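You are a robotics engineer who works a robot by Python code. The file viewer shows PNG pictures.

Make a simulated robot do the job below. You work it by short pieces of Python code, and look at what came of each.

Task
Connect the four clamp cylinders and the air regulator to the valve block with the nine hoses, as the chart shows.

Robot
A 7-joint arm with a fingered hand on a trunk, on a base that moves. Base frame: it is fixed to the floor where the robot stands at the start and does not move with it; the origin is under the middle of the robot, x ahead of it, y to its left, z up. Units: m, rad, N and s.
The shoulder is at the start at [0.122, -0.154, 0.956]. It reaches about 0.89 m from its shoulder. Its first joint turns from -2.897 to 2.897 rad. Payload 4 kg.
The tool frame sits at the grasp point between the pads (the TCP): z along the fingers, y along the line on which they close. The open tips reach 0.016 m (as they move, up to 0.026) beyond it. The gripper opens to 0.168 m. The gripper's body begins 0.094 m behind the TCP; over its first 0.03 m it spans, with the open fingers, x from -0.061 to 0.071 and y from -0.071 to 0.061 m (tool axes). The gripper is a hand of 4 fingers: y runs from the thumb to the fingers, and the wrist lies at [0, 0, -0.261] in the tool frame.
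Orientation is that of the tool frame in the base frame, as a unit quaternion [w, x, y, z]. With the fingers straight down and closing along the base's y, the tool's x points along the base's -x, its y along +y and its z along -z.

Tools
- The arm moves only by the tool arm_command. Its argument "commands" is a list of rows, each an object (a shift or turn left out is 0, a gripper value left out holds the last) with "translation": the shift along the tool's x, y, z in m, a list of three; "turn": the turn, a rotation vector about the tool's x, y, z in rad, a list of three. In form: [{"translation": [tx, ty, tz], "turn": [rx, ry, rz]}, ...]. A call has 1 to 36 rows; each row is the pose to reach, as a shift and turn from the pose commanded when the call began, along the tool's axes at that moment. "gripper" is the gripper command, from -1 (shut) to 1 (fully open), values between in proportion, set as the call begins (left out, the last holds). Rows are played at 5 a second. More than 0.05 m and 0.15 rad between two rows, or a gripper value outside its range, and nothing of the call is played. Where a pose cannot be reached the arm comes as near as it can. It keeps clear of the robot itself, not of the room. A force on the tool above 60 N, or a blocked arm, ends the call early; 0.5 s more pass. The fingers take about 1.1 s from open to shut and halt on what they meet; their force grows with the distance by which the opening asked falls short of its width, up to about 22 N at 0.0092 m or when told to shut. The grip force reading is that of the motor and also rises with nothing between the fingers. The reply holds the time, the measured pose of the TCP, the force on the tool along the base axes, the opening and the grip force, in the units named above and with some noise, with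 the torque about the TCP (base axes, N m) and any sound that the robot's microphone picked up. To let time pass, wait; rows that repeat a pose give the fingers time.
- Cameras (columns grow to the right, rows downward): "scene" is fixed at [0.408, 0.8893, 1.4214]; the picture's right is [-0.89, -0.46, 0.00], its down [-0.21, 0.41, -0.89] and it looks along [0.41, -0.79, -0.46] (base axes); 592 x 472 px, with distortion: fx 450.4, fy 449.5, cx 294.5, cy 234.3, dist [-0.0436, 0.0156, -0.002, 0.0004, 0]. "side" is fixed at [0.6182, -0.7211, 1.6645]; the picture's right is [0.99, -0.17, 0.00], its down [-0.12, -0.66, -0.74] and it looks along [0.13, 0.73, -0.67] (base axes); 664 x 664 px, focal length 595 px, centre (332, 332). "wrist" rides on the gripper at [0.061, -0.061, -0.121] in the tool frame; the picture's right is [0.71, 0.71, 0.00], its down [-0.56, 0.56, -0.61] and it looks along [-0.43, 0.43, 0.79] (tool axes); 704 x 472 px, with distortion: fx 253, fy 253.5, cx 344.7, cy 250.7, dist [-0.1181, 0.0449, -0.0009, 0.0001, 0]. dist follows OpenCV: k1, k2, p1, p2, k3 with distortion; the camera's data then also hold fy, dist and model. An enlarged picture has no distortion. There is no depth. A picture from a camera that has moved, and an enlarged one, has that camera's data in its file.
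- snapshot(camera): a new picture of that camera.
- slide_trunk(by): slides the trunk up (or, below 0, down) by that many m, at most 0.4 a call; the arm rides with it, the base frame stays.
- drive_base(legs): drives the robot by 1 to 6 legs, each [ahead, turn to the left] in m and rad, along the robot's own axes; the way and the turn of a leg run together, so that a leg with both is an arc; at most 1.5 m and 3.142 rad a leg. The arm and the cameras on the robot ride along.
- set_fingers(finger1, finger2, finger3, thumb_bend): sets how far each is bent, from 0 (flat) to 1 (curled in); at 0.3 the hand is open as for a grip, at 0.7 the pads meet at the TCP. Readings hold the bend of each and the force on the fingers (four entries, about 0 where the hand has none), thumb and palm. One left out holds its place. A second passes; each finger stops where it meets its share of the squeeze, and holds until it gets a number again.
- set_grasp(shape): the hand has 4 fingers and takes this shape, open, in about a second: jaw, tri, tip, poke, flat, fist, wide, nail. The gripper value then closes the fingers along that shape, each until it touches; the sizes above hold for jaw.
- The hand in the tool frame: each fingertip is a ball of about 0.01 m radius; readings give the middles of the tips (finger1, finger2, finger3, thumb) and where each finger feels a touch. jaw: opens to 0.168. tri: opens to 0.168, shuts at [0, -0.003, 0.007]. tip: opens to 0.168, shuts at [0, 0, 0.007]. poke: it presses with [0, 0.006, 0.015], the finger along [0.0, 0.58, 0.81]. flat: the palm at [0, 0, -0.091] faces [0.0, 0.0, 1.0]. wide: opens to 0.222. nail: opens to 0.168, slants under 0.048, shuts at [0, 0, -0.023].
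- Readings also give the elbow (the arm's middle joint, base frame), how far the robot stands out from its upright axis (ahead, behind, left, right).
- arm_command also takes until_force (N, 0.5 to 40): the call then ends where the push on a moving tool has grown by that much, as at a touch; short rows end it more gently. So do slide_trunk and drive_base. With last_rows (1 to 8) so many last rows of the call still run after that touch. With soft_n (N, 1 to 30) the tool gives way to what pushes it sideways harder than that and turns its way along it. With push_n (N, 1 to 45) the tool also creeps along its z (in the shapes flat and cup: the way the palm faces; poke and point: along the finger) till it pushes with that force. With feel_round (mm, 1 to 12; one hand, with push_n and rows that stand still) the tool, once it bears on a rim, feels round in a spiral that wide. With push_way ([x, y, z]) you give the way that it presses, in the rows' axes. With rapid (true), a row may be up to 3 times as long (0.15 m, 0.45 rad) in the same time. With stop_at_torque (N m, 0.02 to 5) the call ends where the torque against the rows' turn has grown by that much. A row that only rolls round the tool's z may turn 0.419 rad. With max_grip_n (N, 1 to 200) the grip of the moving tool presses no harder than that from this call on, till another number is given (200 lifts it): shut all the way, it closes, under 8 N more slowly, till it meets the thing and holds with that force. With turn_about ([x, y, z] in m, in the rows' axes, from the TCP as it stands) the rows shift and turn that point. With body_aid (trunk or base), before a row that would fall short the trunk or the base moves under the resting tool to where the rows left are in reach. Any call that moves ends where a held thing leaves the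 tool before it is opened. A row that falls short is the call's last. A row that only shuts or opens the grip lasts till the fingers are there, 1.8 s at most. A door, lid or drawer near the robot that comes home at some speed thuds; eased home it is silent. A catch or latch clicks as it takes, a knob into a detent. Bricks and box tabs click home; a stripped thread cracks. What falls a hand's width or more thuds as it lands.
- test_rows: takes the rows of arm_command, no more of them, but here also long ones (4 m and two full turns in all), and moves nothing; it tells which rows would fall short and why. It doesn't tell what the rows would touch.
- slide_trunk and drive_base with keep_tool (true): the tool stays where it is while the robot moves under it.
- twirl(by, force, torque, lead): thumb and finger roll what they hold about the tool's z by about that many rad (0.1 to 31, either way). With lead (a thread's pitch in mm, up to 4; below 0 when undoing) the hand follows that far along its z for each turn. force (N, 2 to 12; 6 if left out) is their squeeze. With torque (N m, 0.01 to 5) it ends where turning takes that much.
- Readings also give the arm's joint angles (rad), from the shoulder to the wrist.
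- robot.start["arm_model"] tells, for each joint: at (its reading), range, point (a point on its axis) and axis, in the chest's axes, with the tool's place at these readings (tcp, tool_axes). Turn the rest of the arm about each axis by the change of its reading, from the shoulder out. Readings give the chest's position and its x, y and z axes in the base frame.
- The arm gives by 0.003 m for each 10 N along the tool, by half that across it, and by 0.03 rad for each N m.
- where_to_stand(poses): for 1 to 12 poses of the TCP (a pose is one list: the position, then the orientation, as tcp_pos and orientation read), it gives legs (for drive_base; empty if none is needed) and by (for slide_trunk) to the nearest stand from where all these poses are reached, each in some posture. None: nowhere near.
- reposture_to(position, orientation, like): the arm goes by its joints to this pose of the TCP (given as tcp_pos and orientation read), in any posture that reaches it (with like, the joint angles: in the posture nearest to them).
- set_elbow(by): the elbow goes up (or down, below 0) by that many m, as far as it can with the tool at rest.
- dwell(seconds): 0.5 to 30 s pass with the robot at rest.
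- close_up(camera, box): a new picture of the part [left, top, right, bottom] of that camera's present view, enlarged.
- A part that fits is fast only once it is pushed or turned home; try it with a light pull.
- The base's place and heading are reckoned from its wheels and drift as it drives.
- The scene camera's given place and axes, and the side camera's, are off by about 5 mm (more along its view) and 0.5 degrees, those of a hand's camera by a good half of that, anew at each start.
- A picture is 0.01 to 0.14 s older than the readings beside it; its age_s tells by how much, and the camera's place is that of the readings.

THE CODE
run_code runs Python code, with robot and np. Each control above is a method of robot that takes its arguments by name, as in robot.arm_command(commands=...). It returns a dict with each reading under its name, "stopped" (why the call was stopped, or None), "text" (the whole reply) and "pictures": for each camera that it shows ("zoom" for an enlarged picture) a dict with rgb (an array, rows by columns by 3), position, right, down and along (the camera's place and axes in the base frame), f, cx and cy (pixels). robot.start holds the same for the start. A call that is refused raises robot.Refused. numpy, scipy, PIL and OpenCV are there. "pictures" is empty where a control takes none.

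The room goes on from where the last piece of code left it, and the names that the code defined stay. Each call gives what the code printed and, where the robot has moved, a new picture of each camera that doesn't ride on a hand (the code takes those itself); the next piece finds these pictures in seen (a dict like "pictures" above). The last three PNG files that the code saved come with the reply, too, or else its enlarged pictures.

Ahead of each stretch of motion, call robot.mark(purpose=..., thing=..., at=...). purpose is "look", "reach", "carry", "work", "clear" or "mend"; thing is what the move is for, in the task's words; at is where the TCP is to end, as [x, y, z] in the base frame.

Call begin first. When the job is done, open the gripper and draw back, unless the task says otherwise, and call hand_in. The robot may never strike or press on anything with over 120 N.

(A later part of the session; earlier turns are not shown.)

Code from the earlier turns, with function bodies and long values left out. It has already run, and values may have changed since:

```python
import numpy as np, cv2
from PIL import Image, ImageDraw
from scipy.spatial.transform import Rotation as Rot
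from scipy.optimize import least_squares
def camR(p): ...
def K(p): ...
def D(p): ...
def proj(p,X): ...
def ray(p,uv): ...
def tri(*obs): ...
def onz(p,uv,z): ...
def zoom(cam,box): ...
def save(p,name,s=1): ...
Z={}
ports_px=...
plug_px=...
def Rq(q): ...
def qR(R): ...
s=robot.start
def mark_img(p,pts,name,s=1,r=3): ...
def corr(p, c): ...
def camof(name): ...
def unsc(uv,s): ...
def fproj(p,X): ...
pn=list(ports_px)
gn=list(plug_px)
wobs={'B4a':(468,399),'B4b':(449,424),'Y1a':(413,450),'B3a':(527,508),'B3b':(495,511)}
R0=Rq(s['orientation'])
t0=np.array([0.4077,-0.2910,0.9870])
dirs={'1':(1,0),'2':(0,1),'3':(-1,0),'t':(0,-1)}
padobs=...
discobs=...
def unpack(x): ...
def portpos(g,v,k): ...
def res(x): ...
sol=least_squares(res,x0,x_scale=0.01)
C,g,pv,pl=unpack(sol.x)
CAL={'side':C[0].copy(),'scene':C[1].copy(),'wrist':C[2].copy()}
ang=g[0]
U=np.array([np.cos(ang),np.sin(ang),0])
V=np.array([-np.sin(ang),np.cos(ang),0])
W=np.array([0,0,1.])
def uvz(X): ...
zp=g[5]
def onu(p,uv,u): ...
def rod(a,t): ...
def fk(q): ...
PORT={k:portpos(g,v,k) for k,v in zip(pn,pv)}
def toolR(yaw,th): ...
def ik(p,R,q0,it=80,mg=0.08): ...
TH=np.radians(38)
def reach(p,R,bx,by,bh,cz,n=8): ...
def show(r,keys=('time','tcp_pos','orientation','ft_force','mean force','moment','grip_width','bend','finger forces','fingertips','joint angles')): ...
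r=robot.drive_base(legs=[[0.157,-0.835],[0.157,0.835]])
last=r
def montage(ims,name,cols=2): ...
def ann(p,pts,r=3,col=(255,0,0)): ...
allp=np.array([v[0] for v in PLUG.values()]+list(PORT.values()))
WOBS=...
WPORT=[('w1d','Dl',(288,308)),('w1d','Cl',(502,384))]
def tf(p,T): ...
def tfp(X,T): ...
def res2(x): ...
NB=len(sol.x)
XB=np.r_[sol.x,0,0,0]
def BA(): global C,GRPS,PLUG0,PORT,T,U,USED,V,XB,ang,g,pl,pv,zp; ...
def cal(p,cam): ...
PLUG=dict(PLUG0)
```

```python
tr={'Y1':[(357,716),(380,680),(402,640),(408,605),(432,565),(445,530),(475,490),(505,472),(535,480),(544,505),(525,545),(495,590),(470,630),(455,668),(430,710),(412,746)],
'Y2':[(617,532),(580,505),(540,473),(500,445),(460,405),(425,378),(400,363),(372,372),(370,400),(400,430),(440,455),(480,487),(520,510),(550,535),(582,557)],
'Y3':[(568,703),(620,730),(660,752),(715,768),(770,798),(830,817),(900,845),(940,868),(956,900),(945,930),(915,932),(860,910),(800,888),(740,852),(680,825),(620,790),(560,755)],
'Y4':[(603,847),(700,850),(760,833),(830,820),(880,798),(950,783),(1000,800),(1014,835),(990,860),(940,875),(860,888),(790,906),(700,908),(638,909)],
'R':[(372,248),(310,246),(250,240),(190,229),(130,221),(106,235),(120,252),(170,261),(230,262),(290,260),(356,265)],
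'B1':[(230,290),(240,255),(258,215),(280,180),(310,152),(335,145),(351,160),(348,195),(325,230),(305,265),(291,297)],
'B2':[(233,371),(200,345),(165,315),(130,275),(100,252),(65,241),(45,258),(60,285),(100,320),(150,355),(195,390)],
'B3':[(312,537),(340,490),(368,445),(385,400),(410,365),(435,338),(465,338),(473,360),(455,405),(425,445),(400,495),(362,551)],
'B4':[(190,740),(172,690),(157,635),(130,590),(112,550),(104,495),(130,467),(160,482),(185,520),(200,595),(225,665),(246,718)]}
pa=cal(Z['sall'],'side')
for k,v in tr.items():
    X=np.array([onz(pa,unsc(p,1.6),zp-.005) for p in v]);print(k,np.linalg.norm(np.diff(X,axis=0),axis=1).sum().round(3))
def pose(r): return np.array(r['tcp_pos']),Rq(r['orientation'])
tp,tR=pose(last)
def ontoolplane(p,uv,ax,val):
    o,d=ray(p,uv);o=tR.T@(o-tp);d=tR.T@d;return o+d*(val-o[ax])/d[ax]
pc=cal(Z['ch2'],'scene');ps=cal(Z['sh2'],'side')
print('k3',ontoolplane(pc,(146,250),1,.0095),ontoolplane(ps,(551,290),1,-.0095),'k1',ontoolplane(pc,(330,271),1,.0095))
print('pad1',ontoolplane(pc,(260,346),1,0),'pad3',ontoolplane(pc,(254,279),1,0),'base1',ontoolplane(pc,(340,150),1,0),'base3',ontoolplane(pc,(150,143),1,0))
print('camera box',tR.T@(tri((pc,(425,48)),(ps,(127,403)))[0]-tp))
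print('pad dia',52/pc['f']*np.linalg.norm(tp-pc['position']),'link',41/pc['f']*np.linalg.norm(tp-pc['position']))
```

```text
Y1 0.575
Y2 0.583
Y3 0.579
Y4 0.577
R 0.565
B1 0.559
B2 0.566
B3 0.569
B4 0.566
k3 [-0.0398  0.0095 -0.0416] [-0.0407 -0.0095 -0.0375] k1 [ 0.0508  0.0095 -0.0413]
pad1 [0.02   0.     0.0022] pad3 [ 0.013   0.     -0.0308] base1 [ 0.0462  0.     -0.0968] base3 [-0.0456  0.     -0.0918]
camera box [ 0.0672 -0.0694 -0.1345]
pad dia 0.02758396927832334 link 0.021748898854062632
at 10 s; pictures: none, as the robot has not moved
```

```python
from scipy.interpolate import BSpline
def Rd(yaw,th):
    d=np.array([np.cos(yaw),np.sin(yaw),0]);z=d*np.sin(th)-W*np.cos(th);x=-(d*np.cos(th)+W*np.sin(th));return np.c_[x,np.cross(z,x),z]
G=np.array([0,0,0.007])
def hd(yaw): return np.array([np.cos(yaw),np.sin(yaw),0])
YAW=[0.0]
def state():
    p,R=pose(last);y=np.arctan2(R[1,1],R[0,1])-np.pi/2;y+=2*np.pi*np.round((YAW[0]-y)/2/np.pi)
    th=np.arctan2(R[:,2]@hd(y),-R[2,2]);e=Rot.from_matrix(Rd(y,th).T@R).as_rotvec()
    return np.r_[p+R@G,y,th,e]
def wp(p,yaw,th=None,e=(0,0,0)): return np.r_[p,yaw,TH if th is None else th,e]
def w2pose(w):
    R=Rd(w[3],w[4])@Rot.from_rotvec(w[5:8]).as_matrix();return w[:3]-R@G,R
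def path(wps,v=0.04,om=0.125,ease=True):
    P=np.array([state()]+list(wps));n=len(P);k=min(2,n-1)
    t=np.r_[[0]*k,np.linspace(0,1,n-k+1),[1]*k];ss=np.linspace(0,1,300);Q=BSpline(t,P,k)(ss)
    ps=[w2pose(w) for w in Q]
    c=np.r_[0,np.cumsum([max(np.linalg.norm(b[0]-a[0])/v,np.linalg.norm(Rot.from_matrix(a[1].T@b[1]).as_rotvec())/om,1e-9) for a,b in zip(ps,ps[1:])])]
    L=c[-1]
    if ease and L>2.5:
        m=int(np.ceil(L+1.4));st=np.ones(m);st[0]=.55;st[-1]=.3;st[-2]=.7
    else: st=np.ones(max(1,int(np.ceil(L-1e-6))))
    sv=np.interp(np.cumsum(st)/st.sum()*L,c,ss)
    return BSpline(t,P,k)(sv)
def rows_of(Q):
    p0,R0=pose(last);out=[]
    for w in Q:
        p,R=w2pose(w);out.append({'translation':[float(a) for a in R0.T@(p-p0)],'turn':[float(a) for a in Rot.from_matrix(R0.T@R).as_rotvec()]})
    return out
def test(wps,**k):
    Q=path(wps,**k);rw=rows_of(Q)
    if len(rw)>36: rw=rw[len(rw)%2-1::2]
    return len(Q),robot.test_rows(commands=rw)['text']
def brief(r):
    st=state();print('t',r['time'],'G',st[:3],'uvz',uvz(st[:3]),'yaw',round(np.degrees(st[3]),1),'tilt',round(np.degrees(st[4]),1),'F',r['ft_force'],r.get('mean force',''),'q',r['joint angles'],'chest z',r['chest position'][2])
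    ex=[l for l in r['text'].split('\n') if l.split(':')[0] not in s and not l.startswith('mean force')]
    if ex or r['stopped']: print('  >>',ex,r['stopped'])
def fing(r): print('bend',r['bend'],'ff',r['finger forces'],'tips',r['fingertips'],'w',r['grip_width'],r['finger_force'])
def move(wps,v=0.04,om=0.125,ease=True,hold=0,**kw):
    global last
    Q=path(wps,v,om,ease)
    if hold: Q=np.r_[Q,[Q[-1]]*hold]
    nch=int(np.ceil(len(Q)/36))
    for ch in np.array_split(Q,nch):
        last=robot.arm_command(commands=rows_of(ch),**kw);YAW[0]=ch[-1][3]
        if last['stopped']: break
    brief(last);return last
def fingers(**k):
    global last
    last=robot.set_fingers(**k);fing(last);return last
def mk(purpose,thing,w): robot.mark(purpose=purpose,thing=thing,at=[round(float(a),4) for a in w2pose(w)[0]])
c,y=PLUG['Y2b'];st=state()
pre=wp(c+[0,0,.05]-hd(y)*0.0,y)
print(test([wp((st[:3]+pre[:3])/2+[0,0,.04],y*.7,TH*.7),pre]))
for k in ['Y2a','Y3a','Y3b','Y4a','Y4b','Y1a','Y1b','B4a','B4b','B1a','B1b','B2b','R1']:
    cc,yy=PLUG[k];yy=yy-2*np.pi*(yy>1);Q=path([wp(cc+[0,0,.12],yy),wp(cc,yy)],v=.1,om=.3);print(k,robot.test_rows(commands=rows_of(Q))['text'])
for k in ['Al','Au','AIR','Dl']:
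    Q=path([wp(PORT[k]-U*.06,ang),wp(PORT[k]-U*.01,ang)],v=.1,om=.3);print(k,robot.test_rows(commands=rows_of(Q))['text'])
```

```text
(13, 'every row is in reach\nfingertips at the last pose, as now bent (base frame): [[0.863, -0.092, 0.871], [0.905, -0.081, 0.879], [0.85, -0.069, 0.897], [0.834, -0.123, 0.879]]')
Y2a every row is in reach
fingertips at the last pose, as now bent (base frame): [[0.9, -0.069, 0.821], [0.942, -0.057, 0.829], [0.887, -0.046, 0.847], [0.872, -0.1, 0.829]]
Y3a would fall short: row 12, 13, 14 (row 12: joint 5, 7 at its end (1 is at the shoulder); short by 0.002 m and 0.401 rad; another posture of the arm reaches the last pose; with body_aid the robot looks for a place from which the rows are in reach)
fingertips at the last pose, as now bent (base frame): [[0.805, -0.202, 0.821], [0.771, -0.228, 0.829], [0.826, -0.219, 0.847], [0.821, -0.163, 0.829]]
Y3b would fall short: row 12, 13, 14 (row 12: joint 5, 7 at its end (1 is at the shoulder); short by 0.001 m and 0.384 rad; another posture of the arm reaches the last pose; with body_aid the robot looks for a place from which the rows are in reach)
fingertips at the last pose, as now bent (base frame): [[0.79, -0.242, 0.821], [0.753, -0.264, 0.829], [0.809, -0.26, 0.847], [0.809, -0.204, 0.829]]
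Y4a would fall short: row 11, 12, 13 (row 11: the arm can't take that pose from this posture; short by 0.008 m and 0.087 rad; another posture of the arm reaches the last pose; with body_aid the robot looks for a place from which the rows are in reach)
fingertips at the last pose, as now bent (base frame): [[0.797, -0.318, 0.821], [0.779, -0.357, 0.829], [0.823, -0.322, 0.847], [0.791, -0.276, 0.829]]
Y4b would fall short: row 11, 12, 13 (row 11: joint 5 at its end (1 is at the shoulder); short by 0.025 m and 0.244 rad; another posture of the arm reaches the last pose; with body_aid the robot looks for a place from which the rows are in reach)
fingertips at the last pose, as now bent (base frame): [[0.808, -0.362, 0.821], [0.791, -0.401, 0.829], [0.835, -0.366, 0.847], [0.803, -0.32, 0.829]]
Y1a every row is in reach
fingertips at the last pose, as now bent (base frame): [[0.656, -0.203, 0.821], [0.685, -0.234, 0.829], [0.67, -0.18, 0.847], [0.615, -0.191, 0.829]]
Y1b every row is in reach
fingertips at the last pose, as now bent (base frame): [[0.689, -0.234, 0.821], [0.717, -0.266, 0.829], [0.704, -0.211, 0.847], [0.648, -0.221, 0.829]]
B4a would fall short: row 6, 7 (row 6: the arm would meet the robot's body; short by 0.024 m and 0.07 rad; the last pose is in reach with the trunk moved by -0.1 m; with body_aid the robot looks for a place from which the rows are in reach)
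fingertips at the last pose, as now bent (base frame): [[0.547, -0.204, 0.821], [0.589, -0.207, 0.829], [0.541, -0.178, 0.847], [0.509, -0.224, 0.829]]
B4b every row is in reach
fingertips at the last pose, as now bent (base frame): [[0.588, -0.195, 0.821], [0.63, -0.198, 0.829], [0.582, -0.169, 0.847], [0.55, -0.215, 0.829]]
B1a every row is in reach
fingertips at the last pose, as now bent (base frame): [[0.608, 0.285, 0.821], [0.645, 0.264, 0.829], [0.614, 0.311, 0.847], [0.565, 0.282, 0.829]]
B1b would fall short: row 8, 9 (row 8: the arm can't take that pose from this posture; short by 0.023 m and 0.052 rad; another posture of the arm reaches the last pose; with body_aid the robot looks for a place from which the rows are in reach)
fingertips at the last pose, as now bent (base frame): [[0.662, 0.263, 0.821], [0.697, 0.238, 0.829], [0.671, 0.289, 0.847], [0.62, 0.267, 0.829]]
B2b every row is in reach
fingertips at the last pose, as now bent (base frame): [[0.576, 0.151, 0.821], [0.617, 0.164, 0.829], [0.561, 0.174, 0.847], [0.548, 0.119, 0.829]]
R1 every row is in reach
fingertips at the last pose, as now bent (base frame): [[0.768, 0.335, 0.821], [0.792, 0.37, 0.829], [0.742, 0.343, 0.847], [0.766, 0.292, 0.829]]
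Al every row is in reach
fingertips at the last pose, as now bent (base frame): [[0.816, 0.482, 0.865], [0.819, 0.524, 0.873], [0.79, 0.476, 0.891], [0.836, 0.444, 0.873]]
Au every row is in reach
fingertips at the last pose, as now bent (base frame): [[0.816, 0.481, 0.925], [0.819, 0.524, 0.933], [0.79, 0.476, 0.951], [0.836, 0.444, 0.933]]
AIR every row is in reach
fingertips at the last pose, as now bent (base frame): [[0.962, -0.213, 0.885], [0.965, -0.17, 0.893], [0.936, -0.218, 0.911], [0.982, -0.251, 0.893]]
Dl every row is in reach
fingertips at the last pose, as now bent (base frame): [[0.939, -0.105, 0.865], [0.942, -0.063, 0.873], [0.913, -0.111, 0.891], [0.959, -0.143, 0.873]]
at 10 s; pictures: scene, side
```

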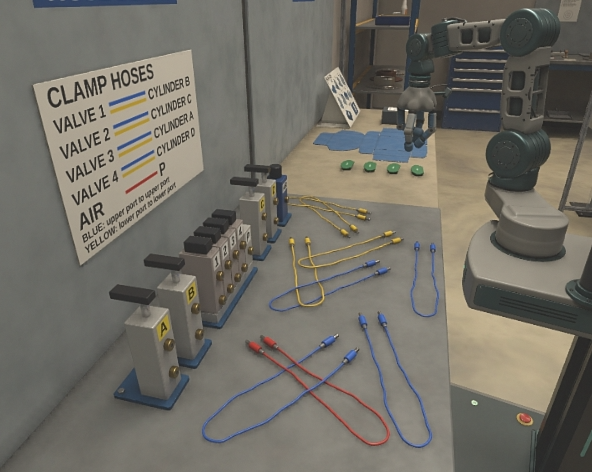

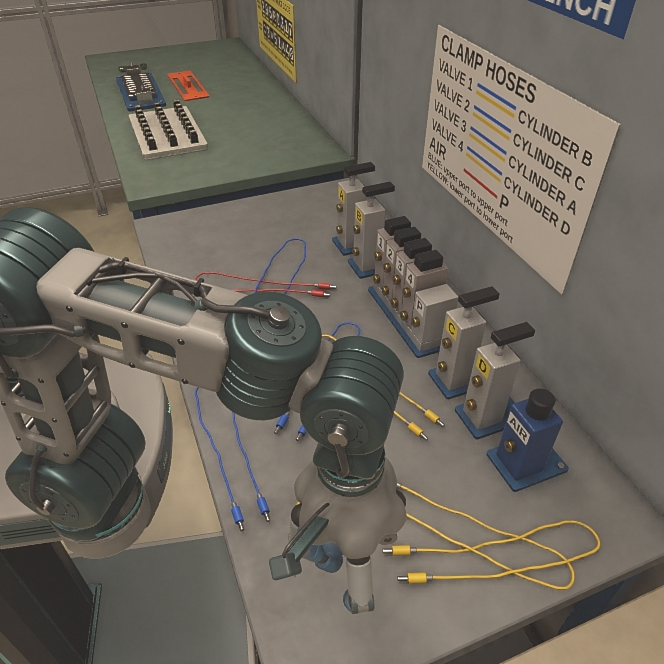

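```python
mk('reach','yellow hose plug',pre)
fingers(finger3=1.0)
move([wp((st[:3]+pre[:3])/2+[0,0,.04],y*.7,TH*.7),pre]);fing(last)
def wz(box=(235,140,475,300)): return cal(zoom('wrist',box),'wrist')
def czoom(cam,X,half):
    p=cal(s['pictures'][cam],cam);u,v=fproj(p,X);h,w=p['rgb'].shape[:2];hy=half*h/w
    u=np.clip(u,half,w-half);v=np.clip(v,hy,h-hy)
    return cal(zoom(cam,[u-half,v-hy,u+half,v+hy]),cam)
wf=cal(robot.snapshot(camera='wrist')['pictures']['wrist'],'wrist')
a=czoom('scene',state()[:3],70);b=czoom('side',state()[:3],70)
save(ann(wf,np.array([v[0] for v in PLUG.values()])),'a.png',1.5);montage([a,b],'b.png')
```

```text
bend [0.81, 0.55, 0.99, 0.55] ff [0.0, 0.0, 0.0, 0.0, 0.0, 0.0] tips [[-0.0106, 0.0, -0.011], [0.0004, 0.0408, 0.0069], [0.0238, -0.0002, -0.0523], [-0.0001, -0.0412, 0.007]] w 0.0315 0.1
t 13.9 G [ 0.8694 -0.1008  0.8778] uvz [ 0.8302 -0.2771  0.8778] yaw -59.4 tilt 38.0 F [-0.2, -0.3, 0.1]  q [0.091, -0.827, 0.574, 2.044, 0.771, 0.518, -0.211] chest z 1.1006
  >> ["joints allow a turn about the tool's z of: [3.142, -2.793]"] None
bend [0.87, 0.55, 1.0, 0.55] ff [0.0, 0.1, 0.0, 0.0, 0.0, 0.0] tips [[-0.016, 0.0003, -0.0257], [0.0004, 0.0408, 0.0069], [0.0227, -0.0001, -0.0543], [-0.0001, -0.0412, 0.007]] w 0.0394 0.2
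at 14 s; pictures: scene, side, a.png, b.png
```

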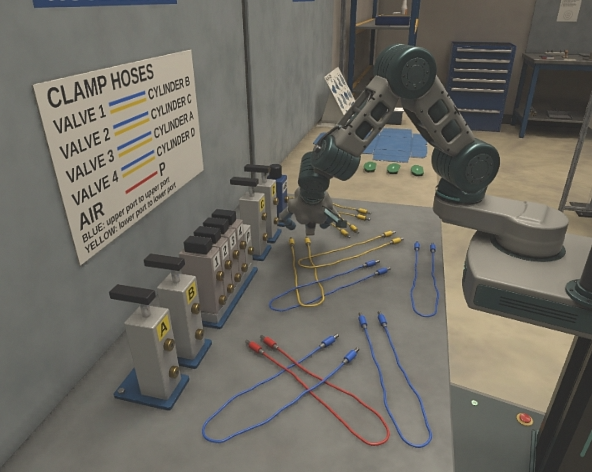

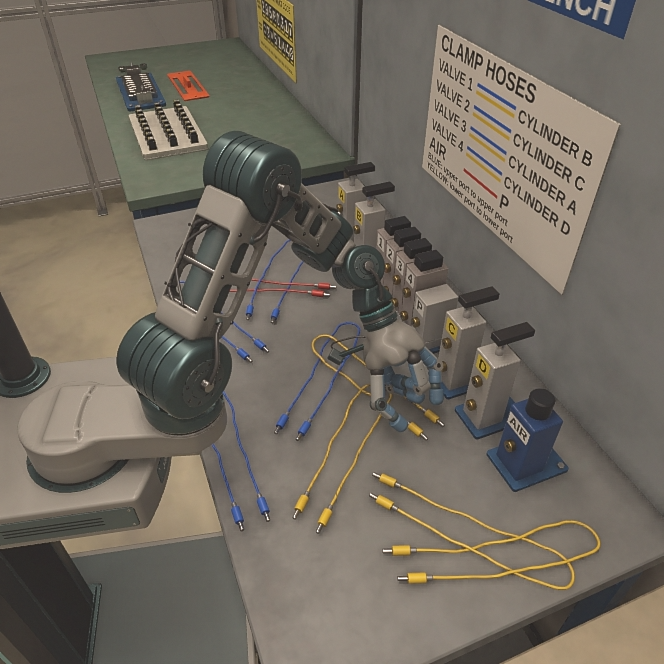

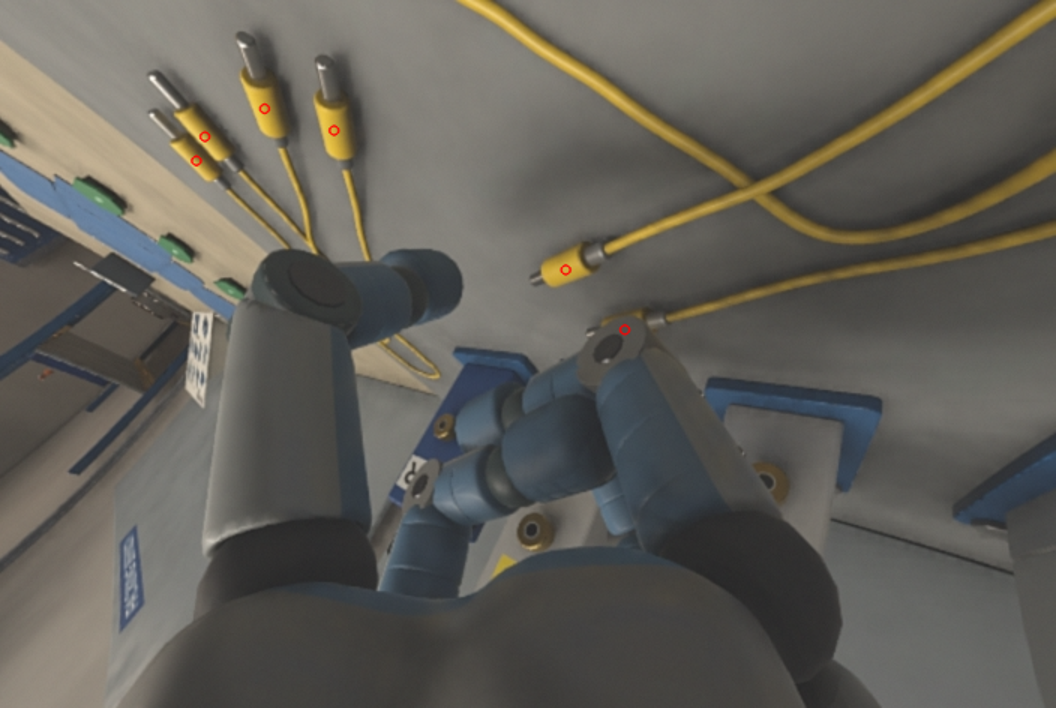

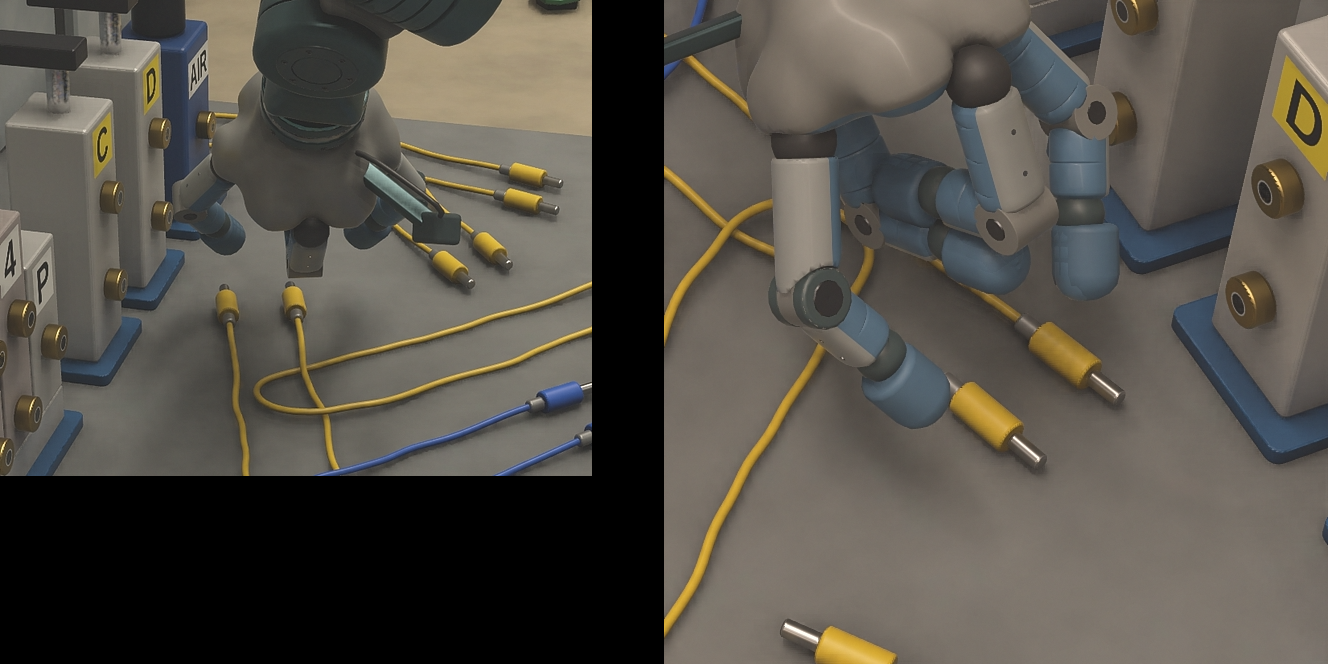

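```python
Z['w2a']=zoom('wrist',[335,140,435,210]);Z['w2b']=zoom('wrist',[85,10,255,130]);Z['w2c']=zoom('wrist',[270,265,400,375]);Z['w2d']=zoom('wrist',[465,280,565,350])
allp=np.array([v[0] for v in PLUG.values()]+list(PORT.values()))
print(montage([ann(cal(Z[k],'wrist'),allp) for k in('w2a','w2b','w2c','w2d')],'a.png'))
```

```text
(474, 704)
at 14 s; pictures: a.png
```

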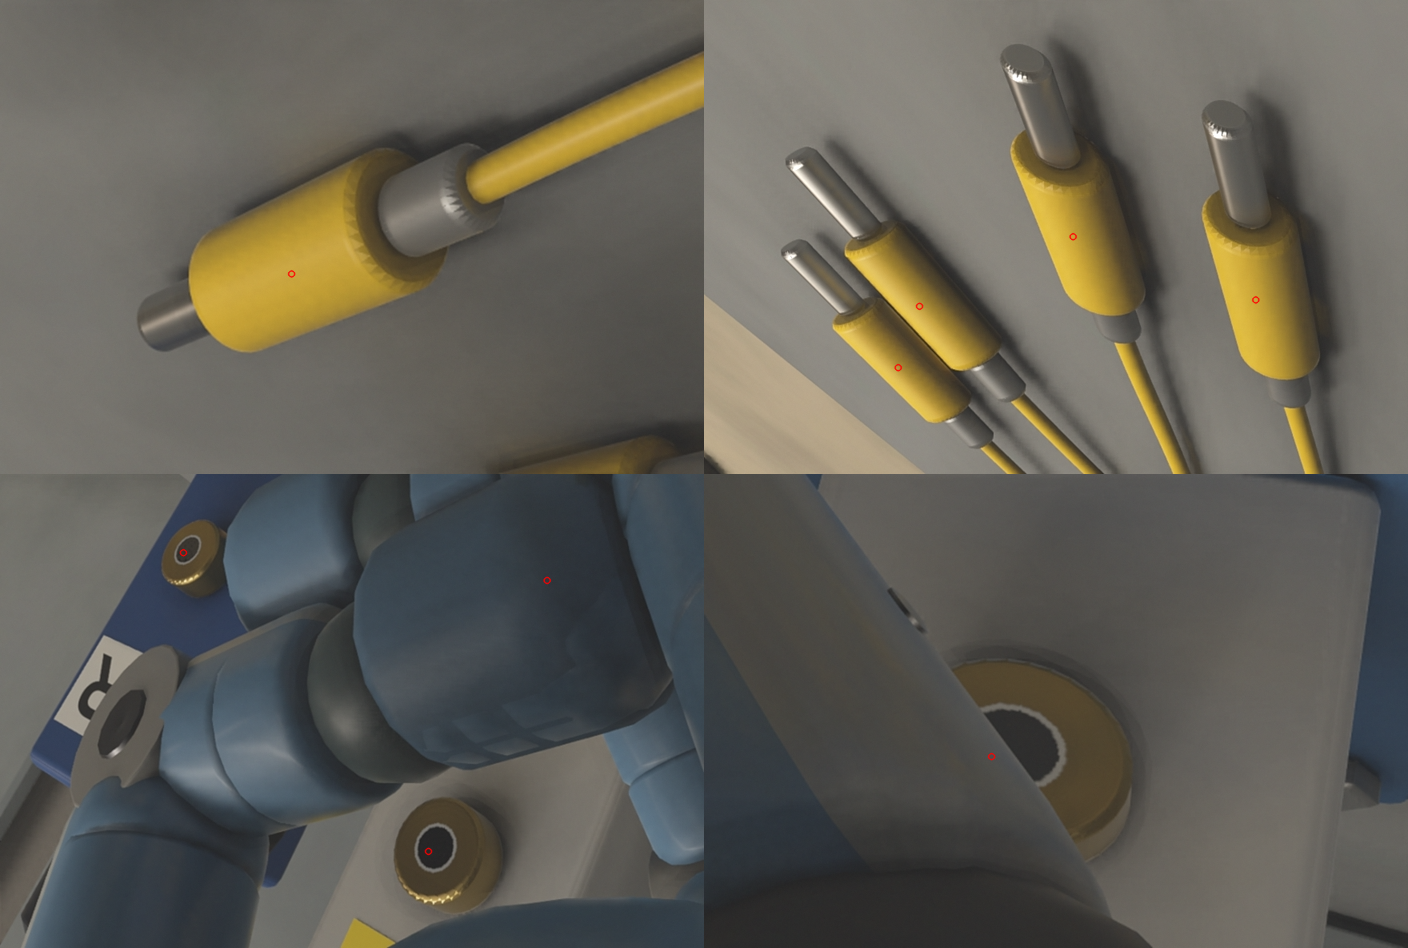

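```python
from scipy.ndimage import map_coordinates,gaussian_filter
from scipy.spatial import ConvexHull
RB,HB,RP,LP,RC,LC=0.0075,0.013,0.0035,0.0278,0.0042,0.023
def colness(rgb,col):
    f=rgb.astype(np.float32);R_,G_,B_=f[...,0],f[...,1],f[...,2];S=R_+G_+B_+25
    return {'Y':((R_+G_)/2-B_)/S*3,'B':(B_-np.maximum(R_,G_))/S*3.5,'R':(R_-(G_+B_)/2)/S*2}[col]
def frame(yaw,pit):
    d=np.array([np.cos(yaw)*np.cos(pit),np.sin(yaw)*np.cos(pit),np.sin(pit)]);l=np.array([-np.sin(yaw),np.cos(yaw),0]);return np.c_[d,l,np.cross(d,l)]
def cyl(r,a,b,f=0.0009):
    t=np.linspace(0,2*np.pi,48,endpoint=False);out=[]
    for x,rr in((a,r-f),(a+.3*f,r-.3*f),(a+f,r),(b-f,r),(b-.3*f,r-.3*f),(b,r-f)): out.append(np.c_[np.full(48,x),rr*np.cos(t),rr*np.sin(t)])
    return np.vstack(out)
PARTS=[cyl(RB,-HB,HB),cyl(RP,HB-.001,LP),cyl(RC,-LC,-HB+.001)]
def outline(p,x,part,step=5):
    L=PARTS[part];uv=fproj(p,L@frame(x[3],x[4]).T+x[:3]);h=ConvexHull(uv).vertices
    A=uv[h];B=np.roll(A,-1,0);LA=L[h];LB=np.roll(LA,-1,0);ln=np.linalg.norm(B-A,axis=1);c=np.r_[0,np.cumsum(ln)]
    ss=np.linspace(0,c[-1],max(24,min(90,int(c[-1]/step))),endpoint=False);i=np.searchsorted(c,ss,'right')-1;f=((ss-c[i])/ln[i])[:,None]
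    t=(B-A)[i]/ln[i][:,None];return LA[i]*(1-f)+LB[i]*f,np.c_[t[:,1],-t[:,0]],A
def inside(poly,uv,m=0): return np.array([cv2.pointPolygonTest(poly.astype(np.float32),(float(a),float(b)),True)>-m for a,b in uv])
def prep(p,col):
    if p.get('_col')!=col:
        p['_c']=gaussian_filter(colness(p['rgb'],col),1.0);p['_l']=gaussian_filter(np.log(p['rgb'].astype(np.float32)+20),(1.0,1.0,0));p['_col']=col
def edges(p,x,col,rmm,parts=(0,1,2)):
    prep(p,col);sc=p['f']/((x[:3]-p['position'])@p['along'])/1000;out=[];polyb=None;H,Wd=p['rgb'].shape[:2]
    for part in parts:
        L,n,poly=outline(p,x,part);uv=fproj(p,L@frame(x[3],x[4]).T+x[:3])
        if part==0: polyb=poly;ok=np.ones(len(L),bool)
        else: ok=~inside(polyb,uv,0.7*sc)
        ok&=(uv[:,0]>4)&(uv[:,0]<Wd-5)&(uv[:,1]>4)&(uv[:,1]<H-5)
        L,n,uv=L[ok],n[ok],uv[ok]
        if not len(L): continue
        rr=max(2.5,(rmm if part==0 else min(rmm,1.0))*sc);tt=np.linspace(-rr,rr,41);q=uv[:,None]+n[:,None]*tt[None,:,None];dl=n[:,None]*1.0
        sm=lambda im,qq:map_coordinates(im,[qq[...,1],qq[...,0]],order=1,mode='nearest')
        if part==0: gr=sm(p['_c'],q-dl)-sm(p['_c'],q+dl);thr=.07
        else: gr=np.sqrt(sum((sm(p['_l'][...,c],q-dl)-sm(p['_l'][...,c],q+dl))**2 for c in range(3)));thr=.07
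        j=np.argmax(gr*(1-.4*(tt/rr)**2),1);ok=(gr[np.arange(len(j)),j]>thr)&(j>0)&(j<40)
        out.append((L[ok],n[ok],q[np.arange(len(j)),j][ok],np.full(ok.sum(),1. if part==0 else .6)))
    if not out: return None
    return [np.concatenate([o[i] for o in out]) for i in range(4)]+[sc]
def fitplug(pics,x0,col,sig=(.01,.01,.01,.3,.3),sched=(4,3,2,1.2,.8,.6),wts=None):
    x0=np.array(x0,float);x=x0.copy();sig=np.array(sig);wts=wts or [1]*len(pics)
    for it,rmm in enumerate(sched):
        E=[edges(p,x,col,rmm,(0,) if rmm>1.5 else (0,1,2)) for p in pics]
        def f(xx):
            r=[]
            for p,e in zip(pics,E):
                if e is not None and len(e[0])>1: r.append(((fproj(p,e[0]@frame(xx[3],xx[4]).T+xx[:3])-e[2])*e[1]).sum(1)/e[4])
                else: r.append(np.zeros(0))
            return r
        cs=max(.15,rmm/5)
        def ff(xx):
            return np.concatenate([np.sign(r)*np.sqrt(np.log1p((r/cs)**2))*(e[3] if len(r) else 1)*w for r,e,w in zip(f(xx),E,wts)]+[(xx-x0)/sig])
        x=least_squares(ff,x,x_scale=[.001,.001,.001,.05,.05],diff_step=None).x
    return x,[int((np.abs(r)<.3).sum()) for r in f(x)]
def drawplug(p,x,im=None):
    im=p['rgb'].copy() if im is None else im
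    for part in range(3):
        poly=outline(p,x,part)[2];cv2.polylines(im,[np.round(poly*16).astype(np.int32)],True,(255,0,255),1,cv2.LINE_AA,4)
    return im
def crop(im,p,X,half_m,size=330):
    u,v=fproj(p,X);h=half_m*p['f']/((X-p['position'])@p['along']);k=size/2/h
    return cv2.warpAffine(im,np.array([[k,0,size/2-k*u],[0,k,size/2-k*v]]),(size,size),flags=cv2.INTER_CUBIC)
ims=[];FIT={}
for nm,k in [('w2a','Y2b'),('w2b','Y3a'),('w2b','Y3b'),('w2b','Y4a'),('w2b','Y4b'),('w1c','Y4b'),('w1a','B4a'),('w1a','B4b'),('sp3','Y4b'),('sp4','Y2b'),('cp3','Y2b'),('sp1','R1')]:
    p=cal(Z[nm],{'w':'wrist','s':'side','c':'scene'}[nm[0]]);c,y=PLUG[k]
    x,n=fitplug([p],np.r_[c,y,0],k[0],sig=(.005,.005,.002,.1,.02));print(nm,k,(x[:3]-c)*1000,np.degrees([x[3]-y,x[4]]),n);FIT[nm,k]=(p,x)
    ims.append(crop(drawplug(p,x),p,x[:3],.032))
montage(ims,'a.png',4)
```

```text
w2a Y2b [ 7.5316 -3.3816 -9.7271] [-2.1422  2.3053] [127]
w2b Y3a [  2.5468 -10.2728  -9.6023] [ 2.3553 -2.6336] [94]
w2b Y3b [  1.3871 -11.3024  -9.0109] [ 2.3839 -2.5724] [91]
w2b Y4a [ 1.4784 -7.9203 -5.5855] [ 9.6869 -4.3952] [95]
w2b Y4b [ 0.6249 -4.5367 -4.2849] [ 1.0269 -0.5285] [69]
w1c Y4b [  5.5363   3.6395 -10.7351] [0.4429 0.6872] [73]
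w1a B4a [ -1.2466   7.559  -10.3972] [0.25   0.6347] [55]
w1a B4b [ 0.2277  4.963  -7.0657] [0.6426 0.5172] [51]
sp3 Y4b [ 1.2144  1.4038 -4.5484] [-2.1793 -2.9033] [51]
sp4 Y2b [ 0.56    2.4131 -3.4535] [-0.1456  0.1954] [54]
cp3 Y2b [ 0.5113  0.2221 -1.232 ] [-0.8893 -0.8288] [22]
sp1 R1 [-0.3709  1.3544 -1.1053] [7.7065 0.3996] [19]
at 14 s; pictures: a.png
```

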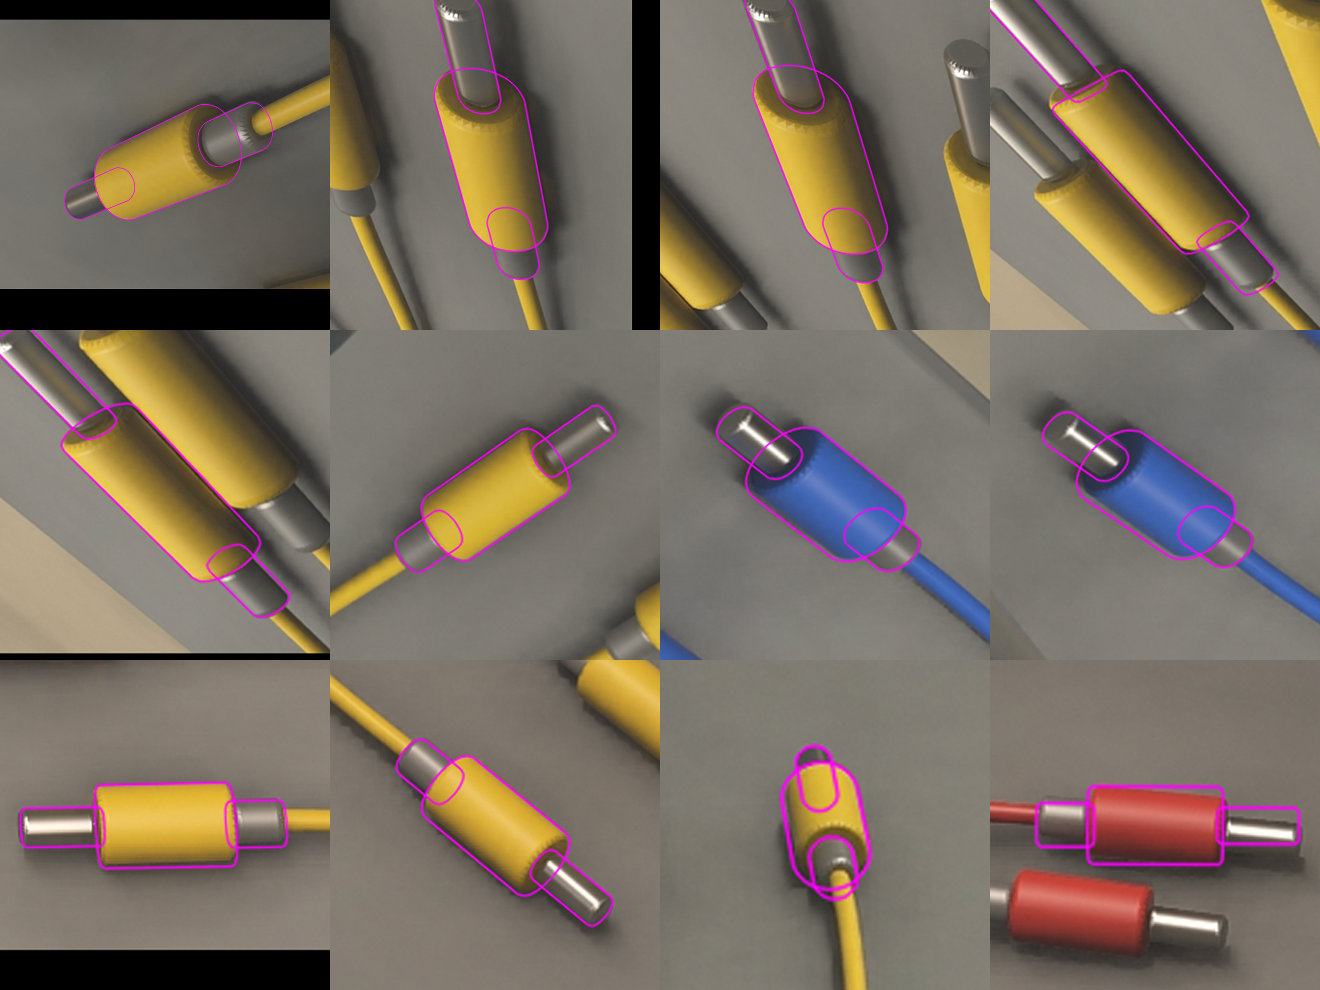

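```python
def setdims(d):
    global RB,HB,RP,LP,RC,LC,PARTS
    RB,HB,RP,LP,RC,LC=d;PARTS=[cyl(RB,-HB,HB),cyl(RP,HB-.001,LP),cyl(RC,-LC,-HB+.001)]
def edgesP(p,x,col,rmm,part): 
    e=edges(p,x,col,rmm,(0,part) if part else (0,))
    if part: m=e[3]<.9;e=[a[m] for a in e[:4]]+[e[4]]
    return e
keys=[('w2a','Y2b'),('w1c','Y4b'),('w1a','B4a'),('w1a','B4b'),('sp3','Y4b'),('sp3','Y4a'),('sp3','Y3a'),('sp4','Y2b'),('sp4','Y2a'),('w2b','Y3a'),('w2b','Y3b')]
pics=[cal(Z[nm],{'w':'wrist','s':'side','c':'scene'}[nm[0]]) for nm,k in keys]
dm=np.array([.0071,.0127,.0032,.0272,.004,.0225]);setdims(dm)
xs=[fitplug([p],np.r_[PLUG[k][0],PLUG[k][1],0],k[0],sig=(.005,.005,.0002,.05,.005))[0] for p,(nm,k) in zip(pics,keys)]
for it in range(4):
    E=[[edgesP(p,x,k[0],.8,j) for j in range(3)] for p,x,(nm,k) in zip(pics,xs,keys)]
    def f(v):
        d=v[:6];r=[]
        for i,(p,Es) in enumerate(zip(pics,E)):
            q=v[6+3*i:9+3*i]
            for j,e in enumerate(Es):
                if len(e[0])<2: continue
                L=e[0]*np.array([d[2*j+1]/dm[2*j+1],d[2*j]/dm[2*j],d[2*j]/dm[2*j]])
                r.append(((fproj(p,L@frame(q[2],0).T+[q[0],q[1],zp])-e[2])*e[1]).sum(1)/e[4])
        return np.concatenate(r)
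    v=least_squares(f,np.r_[dm,np.ravel([[x[0],x[1],x[3]] for x in xs])],loss='cauchy',f_scale=.15,x_scale=.001).x
    dm=v[:6];setdims(dm);xs=[np.array([q[0],q[1],zp,q[2],0]) for q in v[6:].reshape(-1,3)];print(dm*1000)
for x,(nm,k) in zip(xs,keys): print(nm,k,(x[:3]-PLUG[k][0])*1000,np.degrees(x[3]-PLUG[k][1]).round(1))
montage([crop(drawplug(p,x),p,x[:3],.032) for p,x in zip(pics,xs)],'a.png',4)
```

```text
[ 6.8947 12.748   3.2734 27.2501  3.9419 22.5863]
[ 6.8429 12.7762  3.2883 27.3364  3.9368 22.6296]
[ 6.8286 12.7793  3.2957 27.3559  3.9361 22.6267]
[ 6.8251 12.7854  3.2974 27.3577  3.936  22.6376]
w2a Y2b [-2.9016  3.4524  0.    ] -0.7
w1c Y4b [-0.1534 -0.1402  0.    ] 0.2
w1a B4a [ 0.4316 -0.5926  0.    ] -0.2
w1a B4b [ 0.2517 -0.6379  0.    ] -0.2
sp3 Y4b [ 0.2989 -0.0821  0.    ] 0.1
sp3 Y4a [ 0.0838 -0.0114  0.    ] 0.4
sp3 Y3a [-0.3896  0.1384  0.    ] 0.0
sp4 Y2b [-0.2172  0.5205  0.    ] -1.1
sp4 Y2a [-0.0033  0.2864  0.    ] -0.7
w2b Y3a [-1.3342  4.592   0.    ] -0.8
w2b Y3b [-0.9643  5.5853  0.    ] -0.7
at 14 s; pictures: a.png
```

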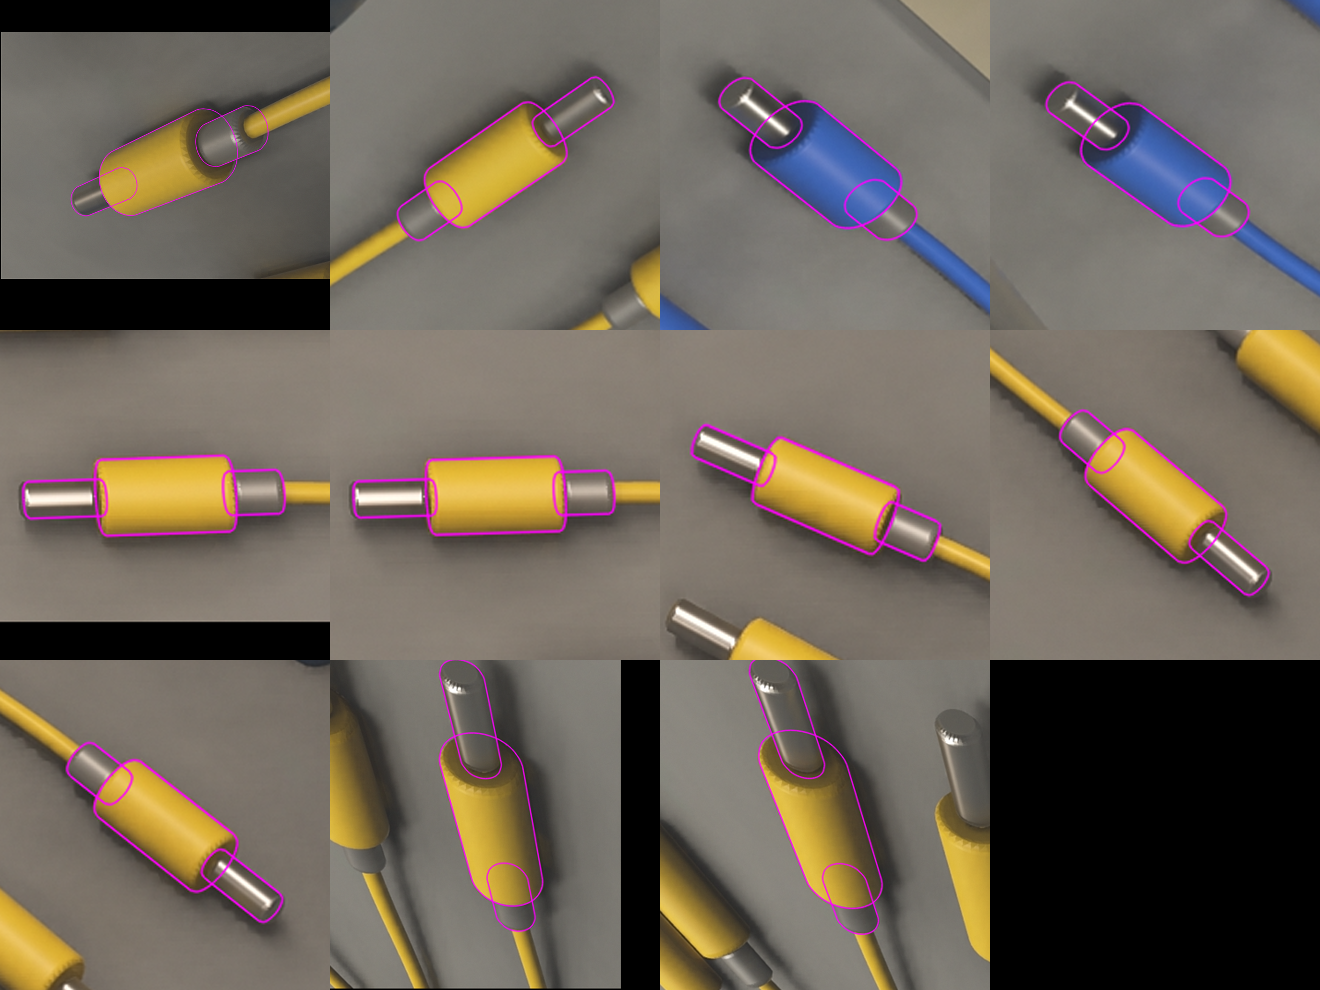

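```python
setdims([.007,.013,.0034,.0278,.004,.023])
def addplug(nm,k):
    p=cal(Z[nm],'wrist');c,y=PLUG[k];x,n=fitplug([p],np.r_[c,y,0],k[0],sig=(.006,.006,.002,.05,.005));d=hd(x[3])
    WOBS.append((nm,k,tuple(fproj(p,x[:3]+d*.0275)),tuple(fproj(p,x[:3])),tuple(fproj(p,x[:3]-d*.023))));print(k,(x[:3]-c)*1000,n)
for nm,k in [('w2a','Y2b'),('w2b','Y3a'),('w2b','Y3b'),('w2b','Y4b')]: addplug(nm,k)
WPORT+=[('w2c','AIR',(188,76)),('w2c','Du',(436,373))]
BA();PLUG=dict(PLUG0);print(PLUG['Y2b'],PLUG['Y2a'],PORT['4l'],PORT['Dl'])
```

```text
Y2b [ 1.1364  0.7    -3.658 ] [134]
Y3a [ 0.0226 -0.5733 -3.3025] [106]
Y3b [-0.1162 -0.5805 -3.2584] [103]
Y4b [ 0.0031 -0.1822 -2.5006] [93]
rms 0.5273489882351536 max 2.3324903547513336
wrist [ 0.004   0.0036  0.0019 -0.     -0.0027  0.0026] [0.0013 0.0016 0.0015 0.0006 0.0011 0.0013]
T [-0.0037 -0.     -0.0063]
[0.2089 0.92   0.9312 0.8712 0.8913 0.8267 0.0273 0.023  0.0944 0.0009]
[0.0022 0.0012 0.0013 0.0013 0.0013 0.0013 0.0002 0.0002]
[[ 0.0004 -0.0001  0.0001  0.     -0.0001  0.    ]
 [-0.      0.0001  0.0001 -0.0001  0.0002 -0.0001]]
(array([ 0.87  , -0.1008,  0.8267]), np.float64(-1.036989387628593)) (array([ 0.9075, -0.0775,  0.8267]), np.float64(-1.017844337173498)) [0.9085 0.1509 0.8712] [ 0.9616 -0.0997  0.8712]
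at 14 s; pictures: none, as the robot has not moved
```

```python
c,y=PLUG['Y2b'];gp=c-hd(y)*0.002
mk('reach','yellow hose plug',wp(gp+[0,0,.004],y))
fingers(finger2=0.645,thumb_bend=0.635)
move([wp(gp+[0,0,.012],y)],v=.02);fing(last)
a=czoom('scene',c,45);b=czoom('side',c,55);w=wz((270,150,440,290))
montage([a,b,w],'b.png')
```

```text
bend [0.87, 0.64, 1.0, 0.63] ff [0.0, 0.0, 0.0, 0.0, 0.0, 0.1] tips [[-0.016, 0.0003, -0.0257], [-0.0007, 0.0233, 0.0066], [0.0227, -0.0001, -0.0543], [-0.0008, -0.0239, 0.007]] w 0.0281 0.0
t 15.9 G [ 0.867  -0.0993  0.8382] uvz [ 0.8276 -0.277   0.8382] yaw -59.1 tilt 38.1 F [-0.2, -0.2, 0.7]  q [0.129, -0.878, 0.703, 2.011, 0.737, 0.454, -0.129] chest z 1.1008
  >> ["joints allow a turn about the tool's z of: [3.142, -2.793]"] None
bend [0.87, 0.64, 1.0, 0.63] ff [0.0, 0.0, 0.0, 0.0, 0.1, 0.1] tips [[-0.016, 0.0003, -0.0257], [0.0001, 0.0218, 0.007], [0.0227, -0.0001, -0.0543], [-0.0008, -0.0239, 0.007]] w 0.0283 0.1
at 16 s; pictures: scene, side, b.png
```

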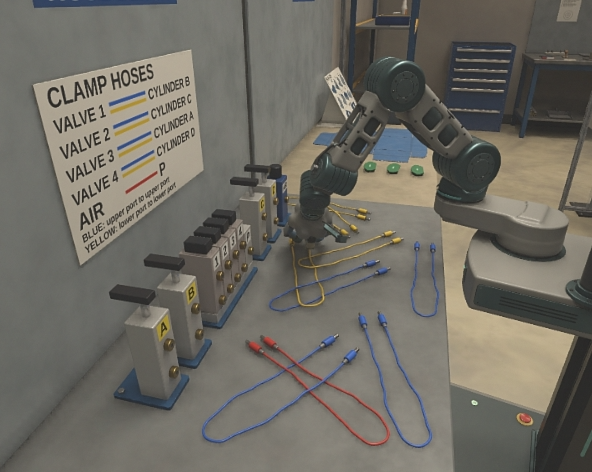

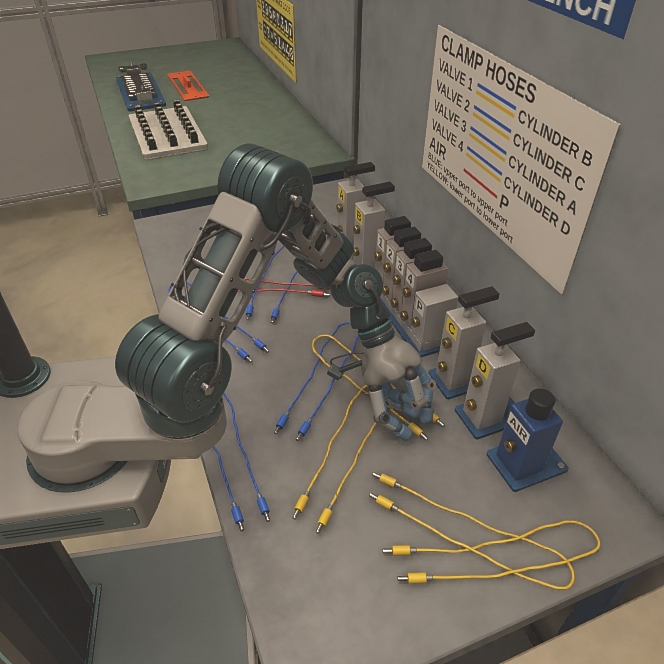

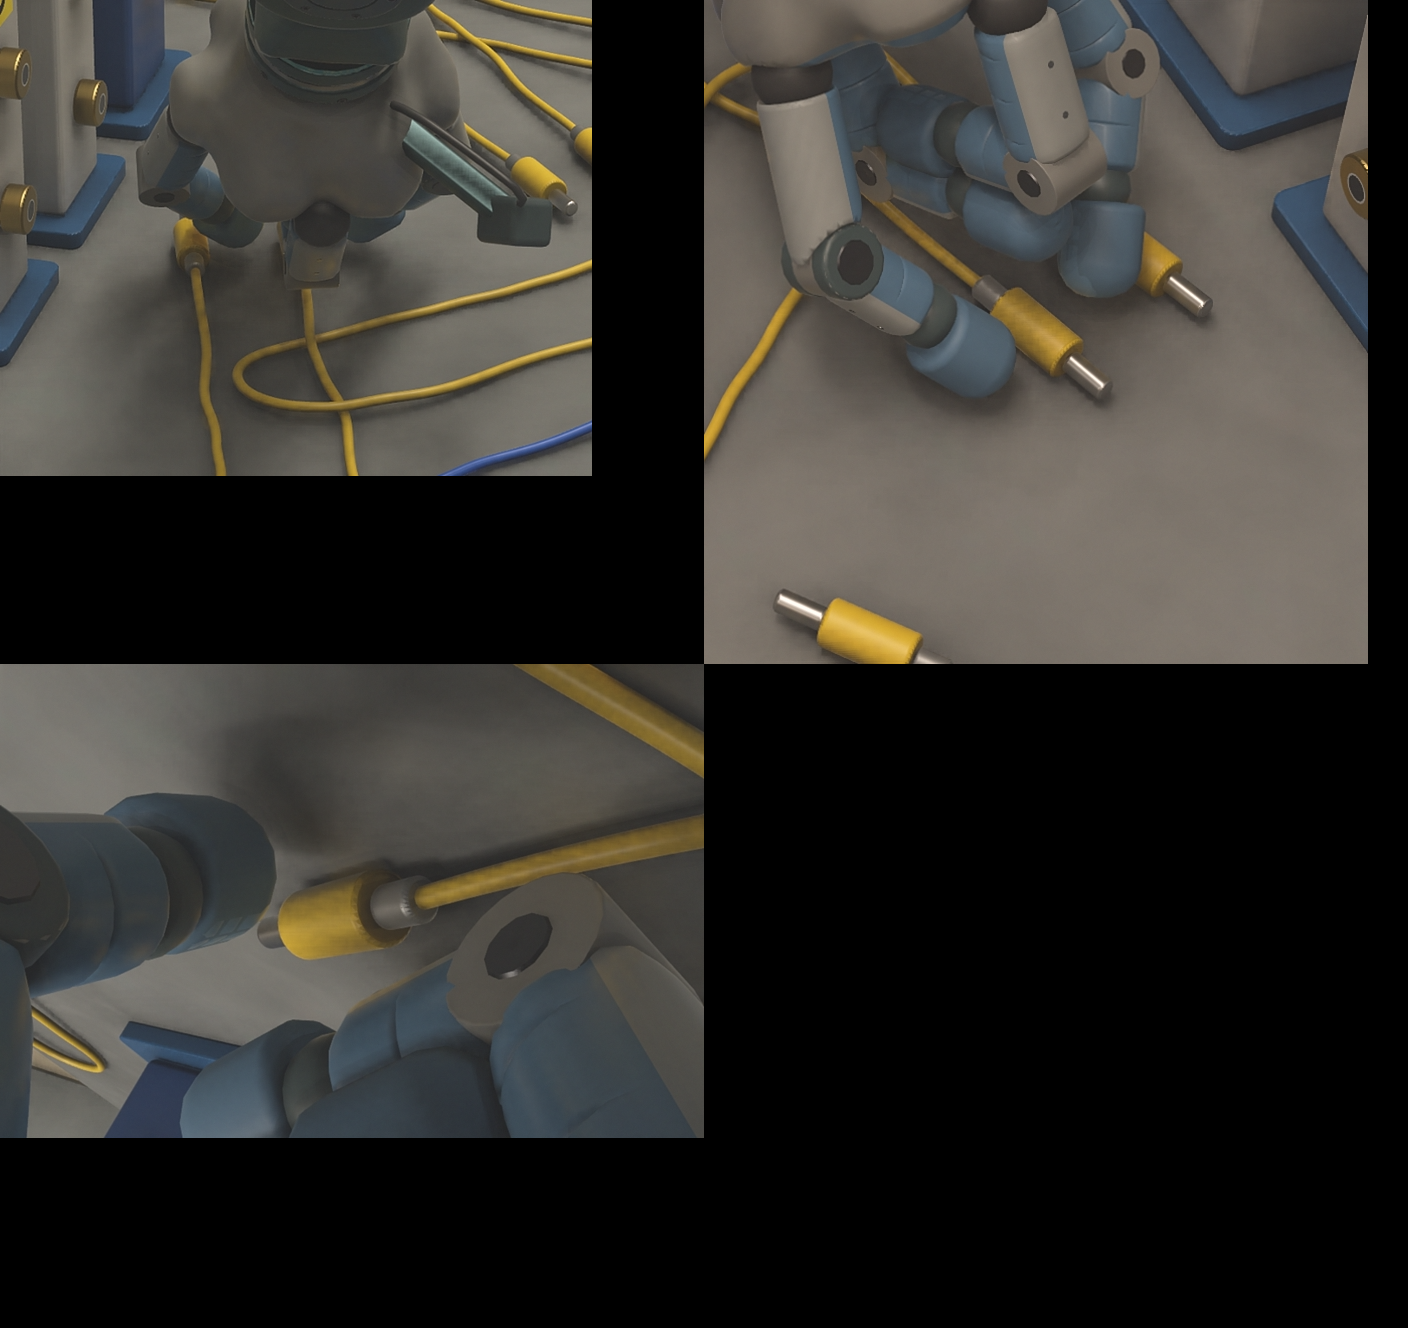

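```python
x,n=fitplug([w,b],np.r_[c,y,0],'Y',sig=(.005,.005,.002,.1,.01));print((x[:3]-c)*1000,np.degrees(x[3]-y),n)
move([wp(gp+[0.001,0,.000],y)],v=.002,ease=False,until_force=2.0);fing(last)
```

```text
[ 0.1564 -0.1263  1.1315] 0.2501439001503983 [63, 27]
t 17.6 G [ 0.8719 -0.1002  0.8328] uvz [ 0.8321 -0.2789  0.8328] yaw -59.3 tilt 38.0 F [-0.6, -0.4, 0.4]  q [0.127, -0.869, 0.728, 1.995, 0.733, 0.443, -0.129] chest z 1.1008
  >> ["joints allow a turn about the tool's z of: [3.142, -2.793]", "stopped in row 6: the force on the tool changed by as much as was asked; the commanded pose now lies on the row's line, as far along as the tool got"] stopped in row 6: the force on the tool changed by as much as was asked; the commanded pose now lies on the row's line, as far along as the tool got
bend [0.87, 0.64, 1.0, 0.62] ff [0.1, 0.4, 0.0, 0.1, 0.0, 0.0] tips [[-0.016, 0.0003, -0.0257], [0.0001, 0.0218, 0.007], [0.0227, -0.0001, -0.0543], [0.0004, -0.024, 0.0054]] w 0.0276 0.0
at 18 s; pictures: scene, side
```

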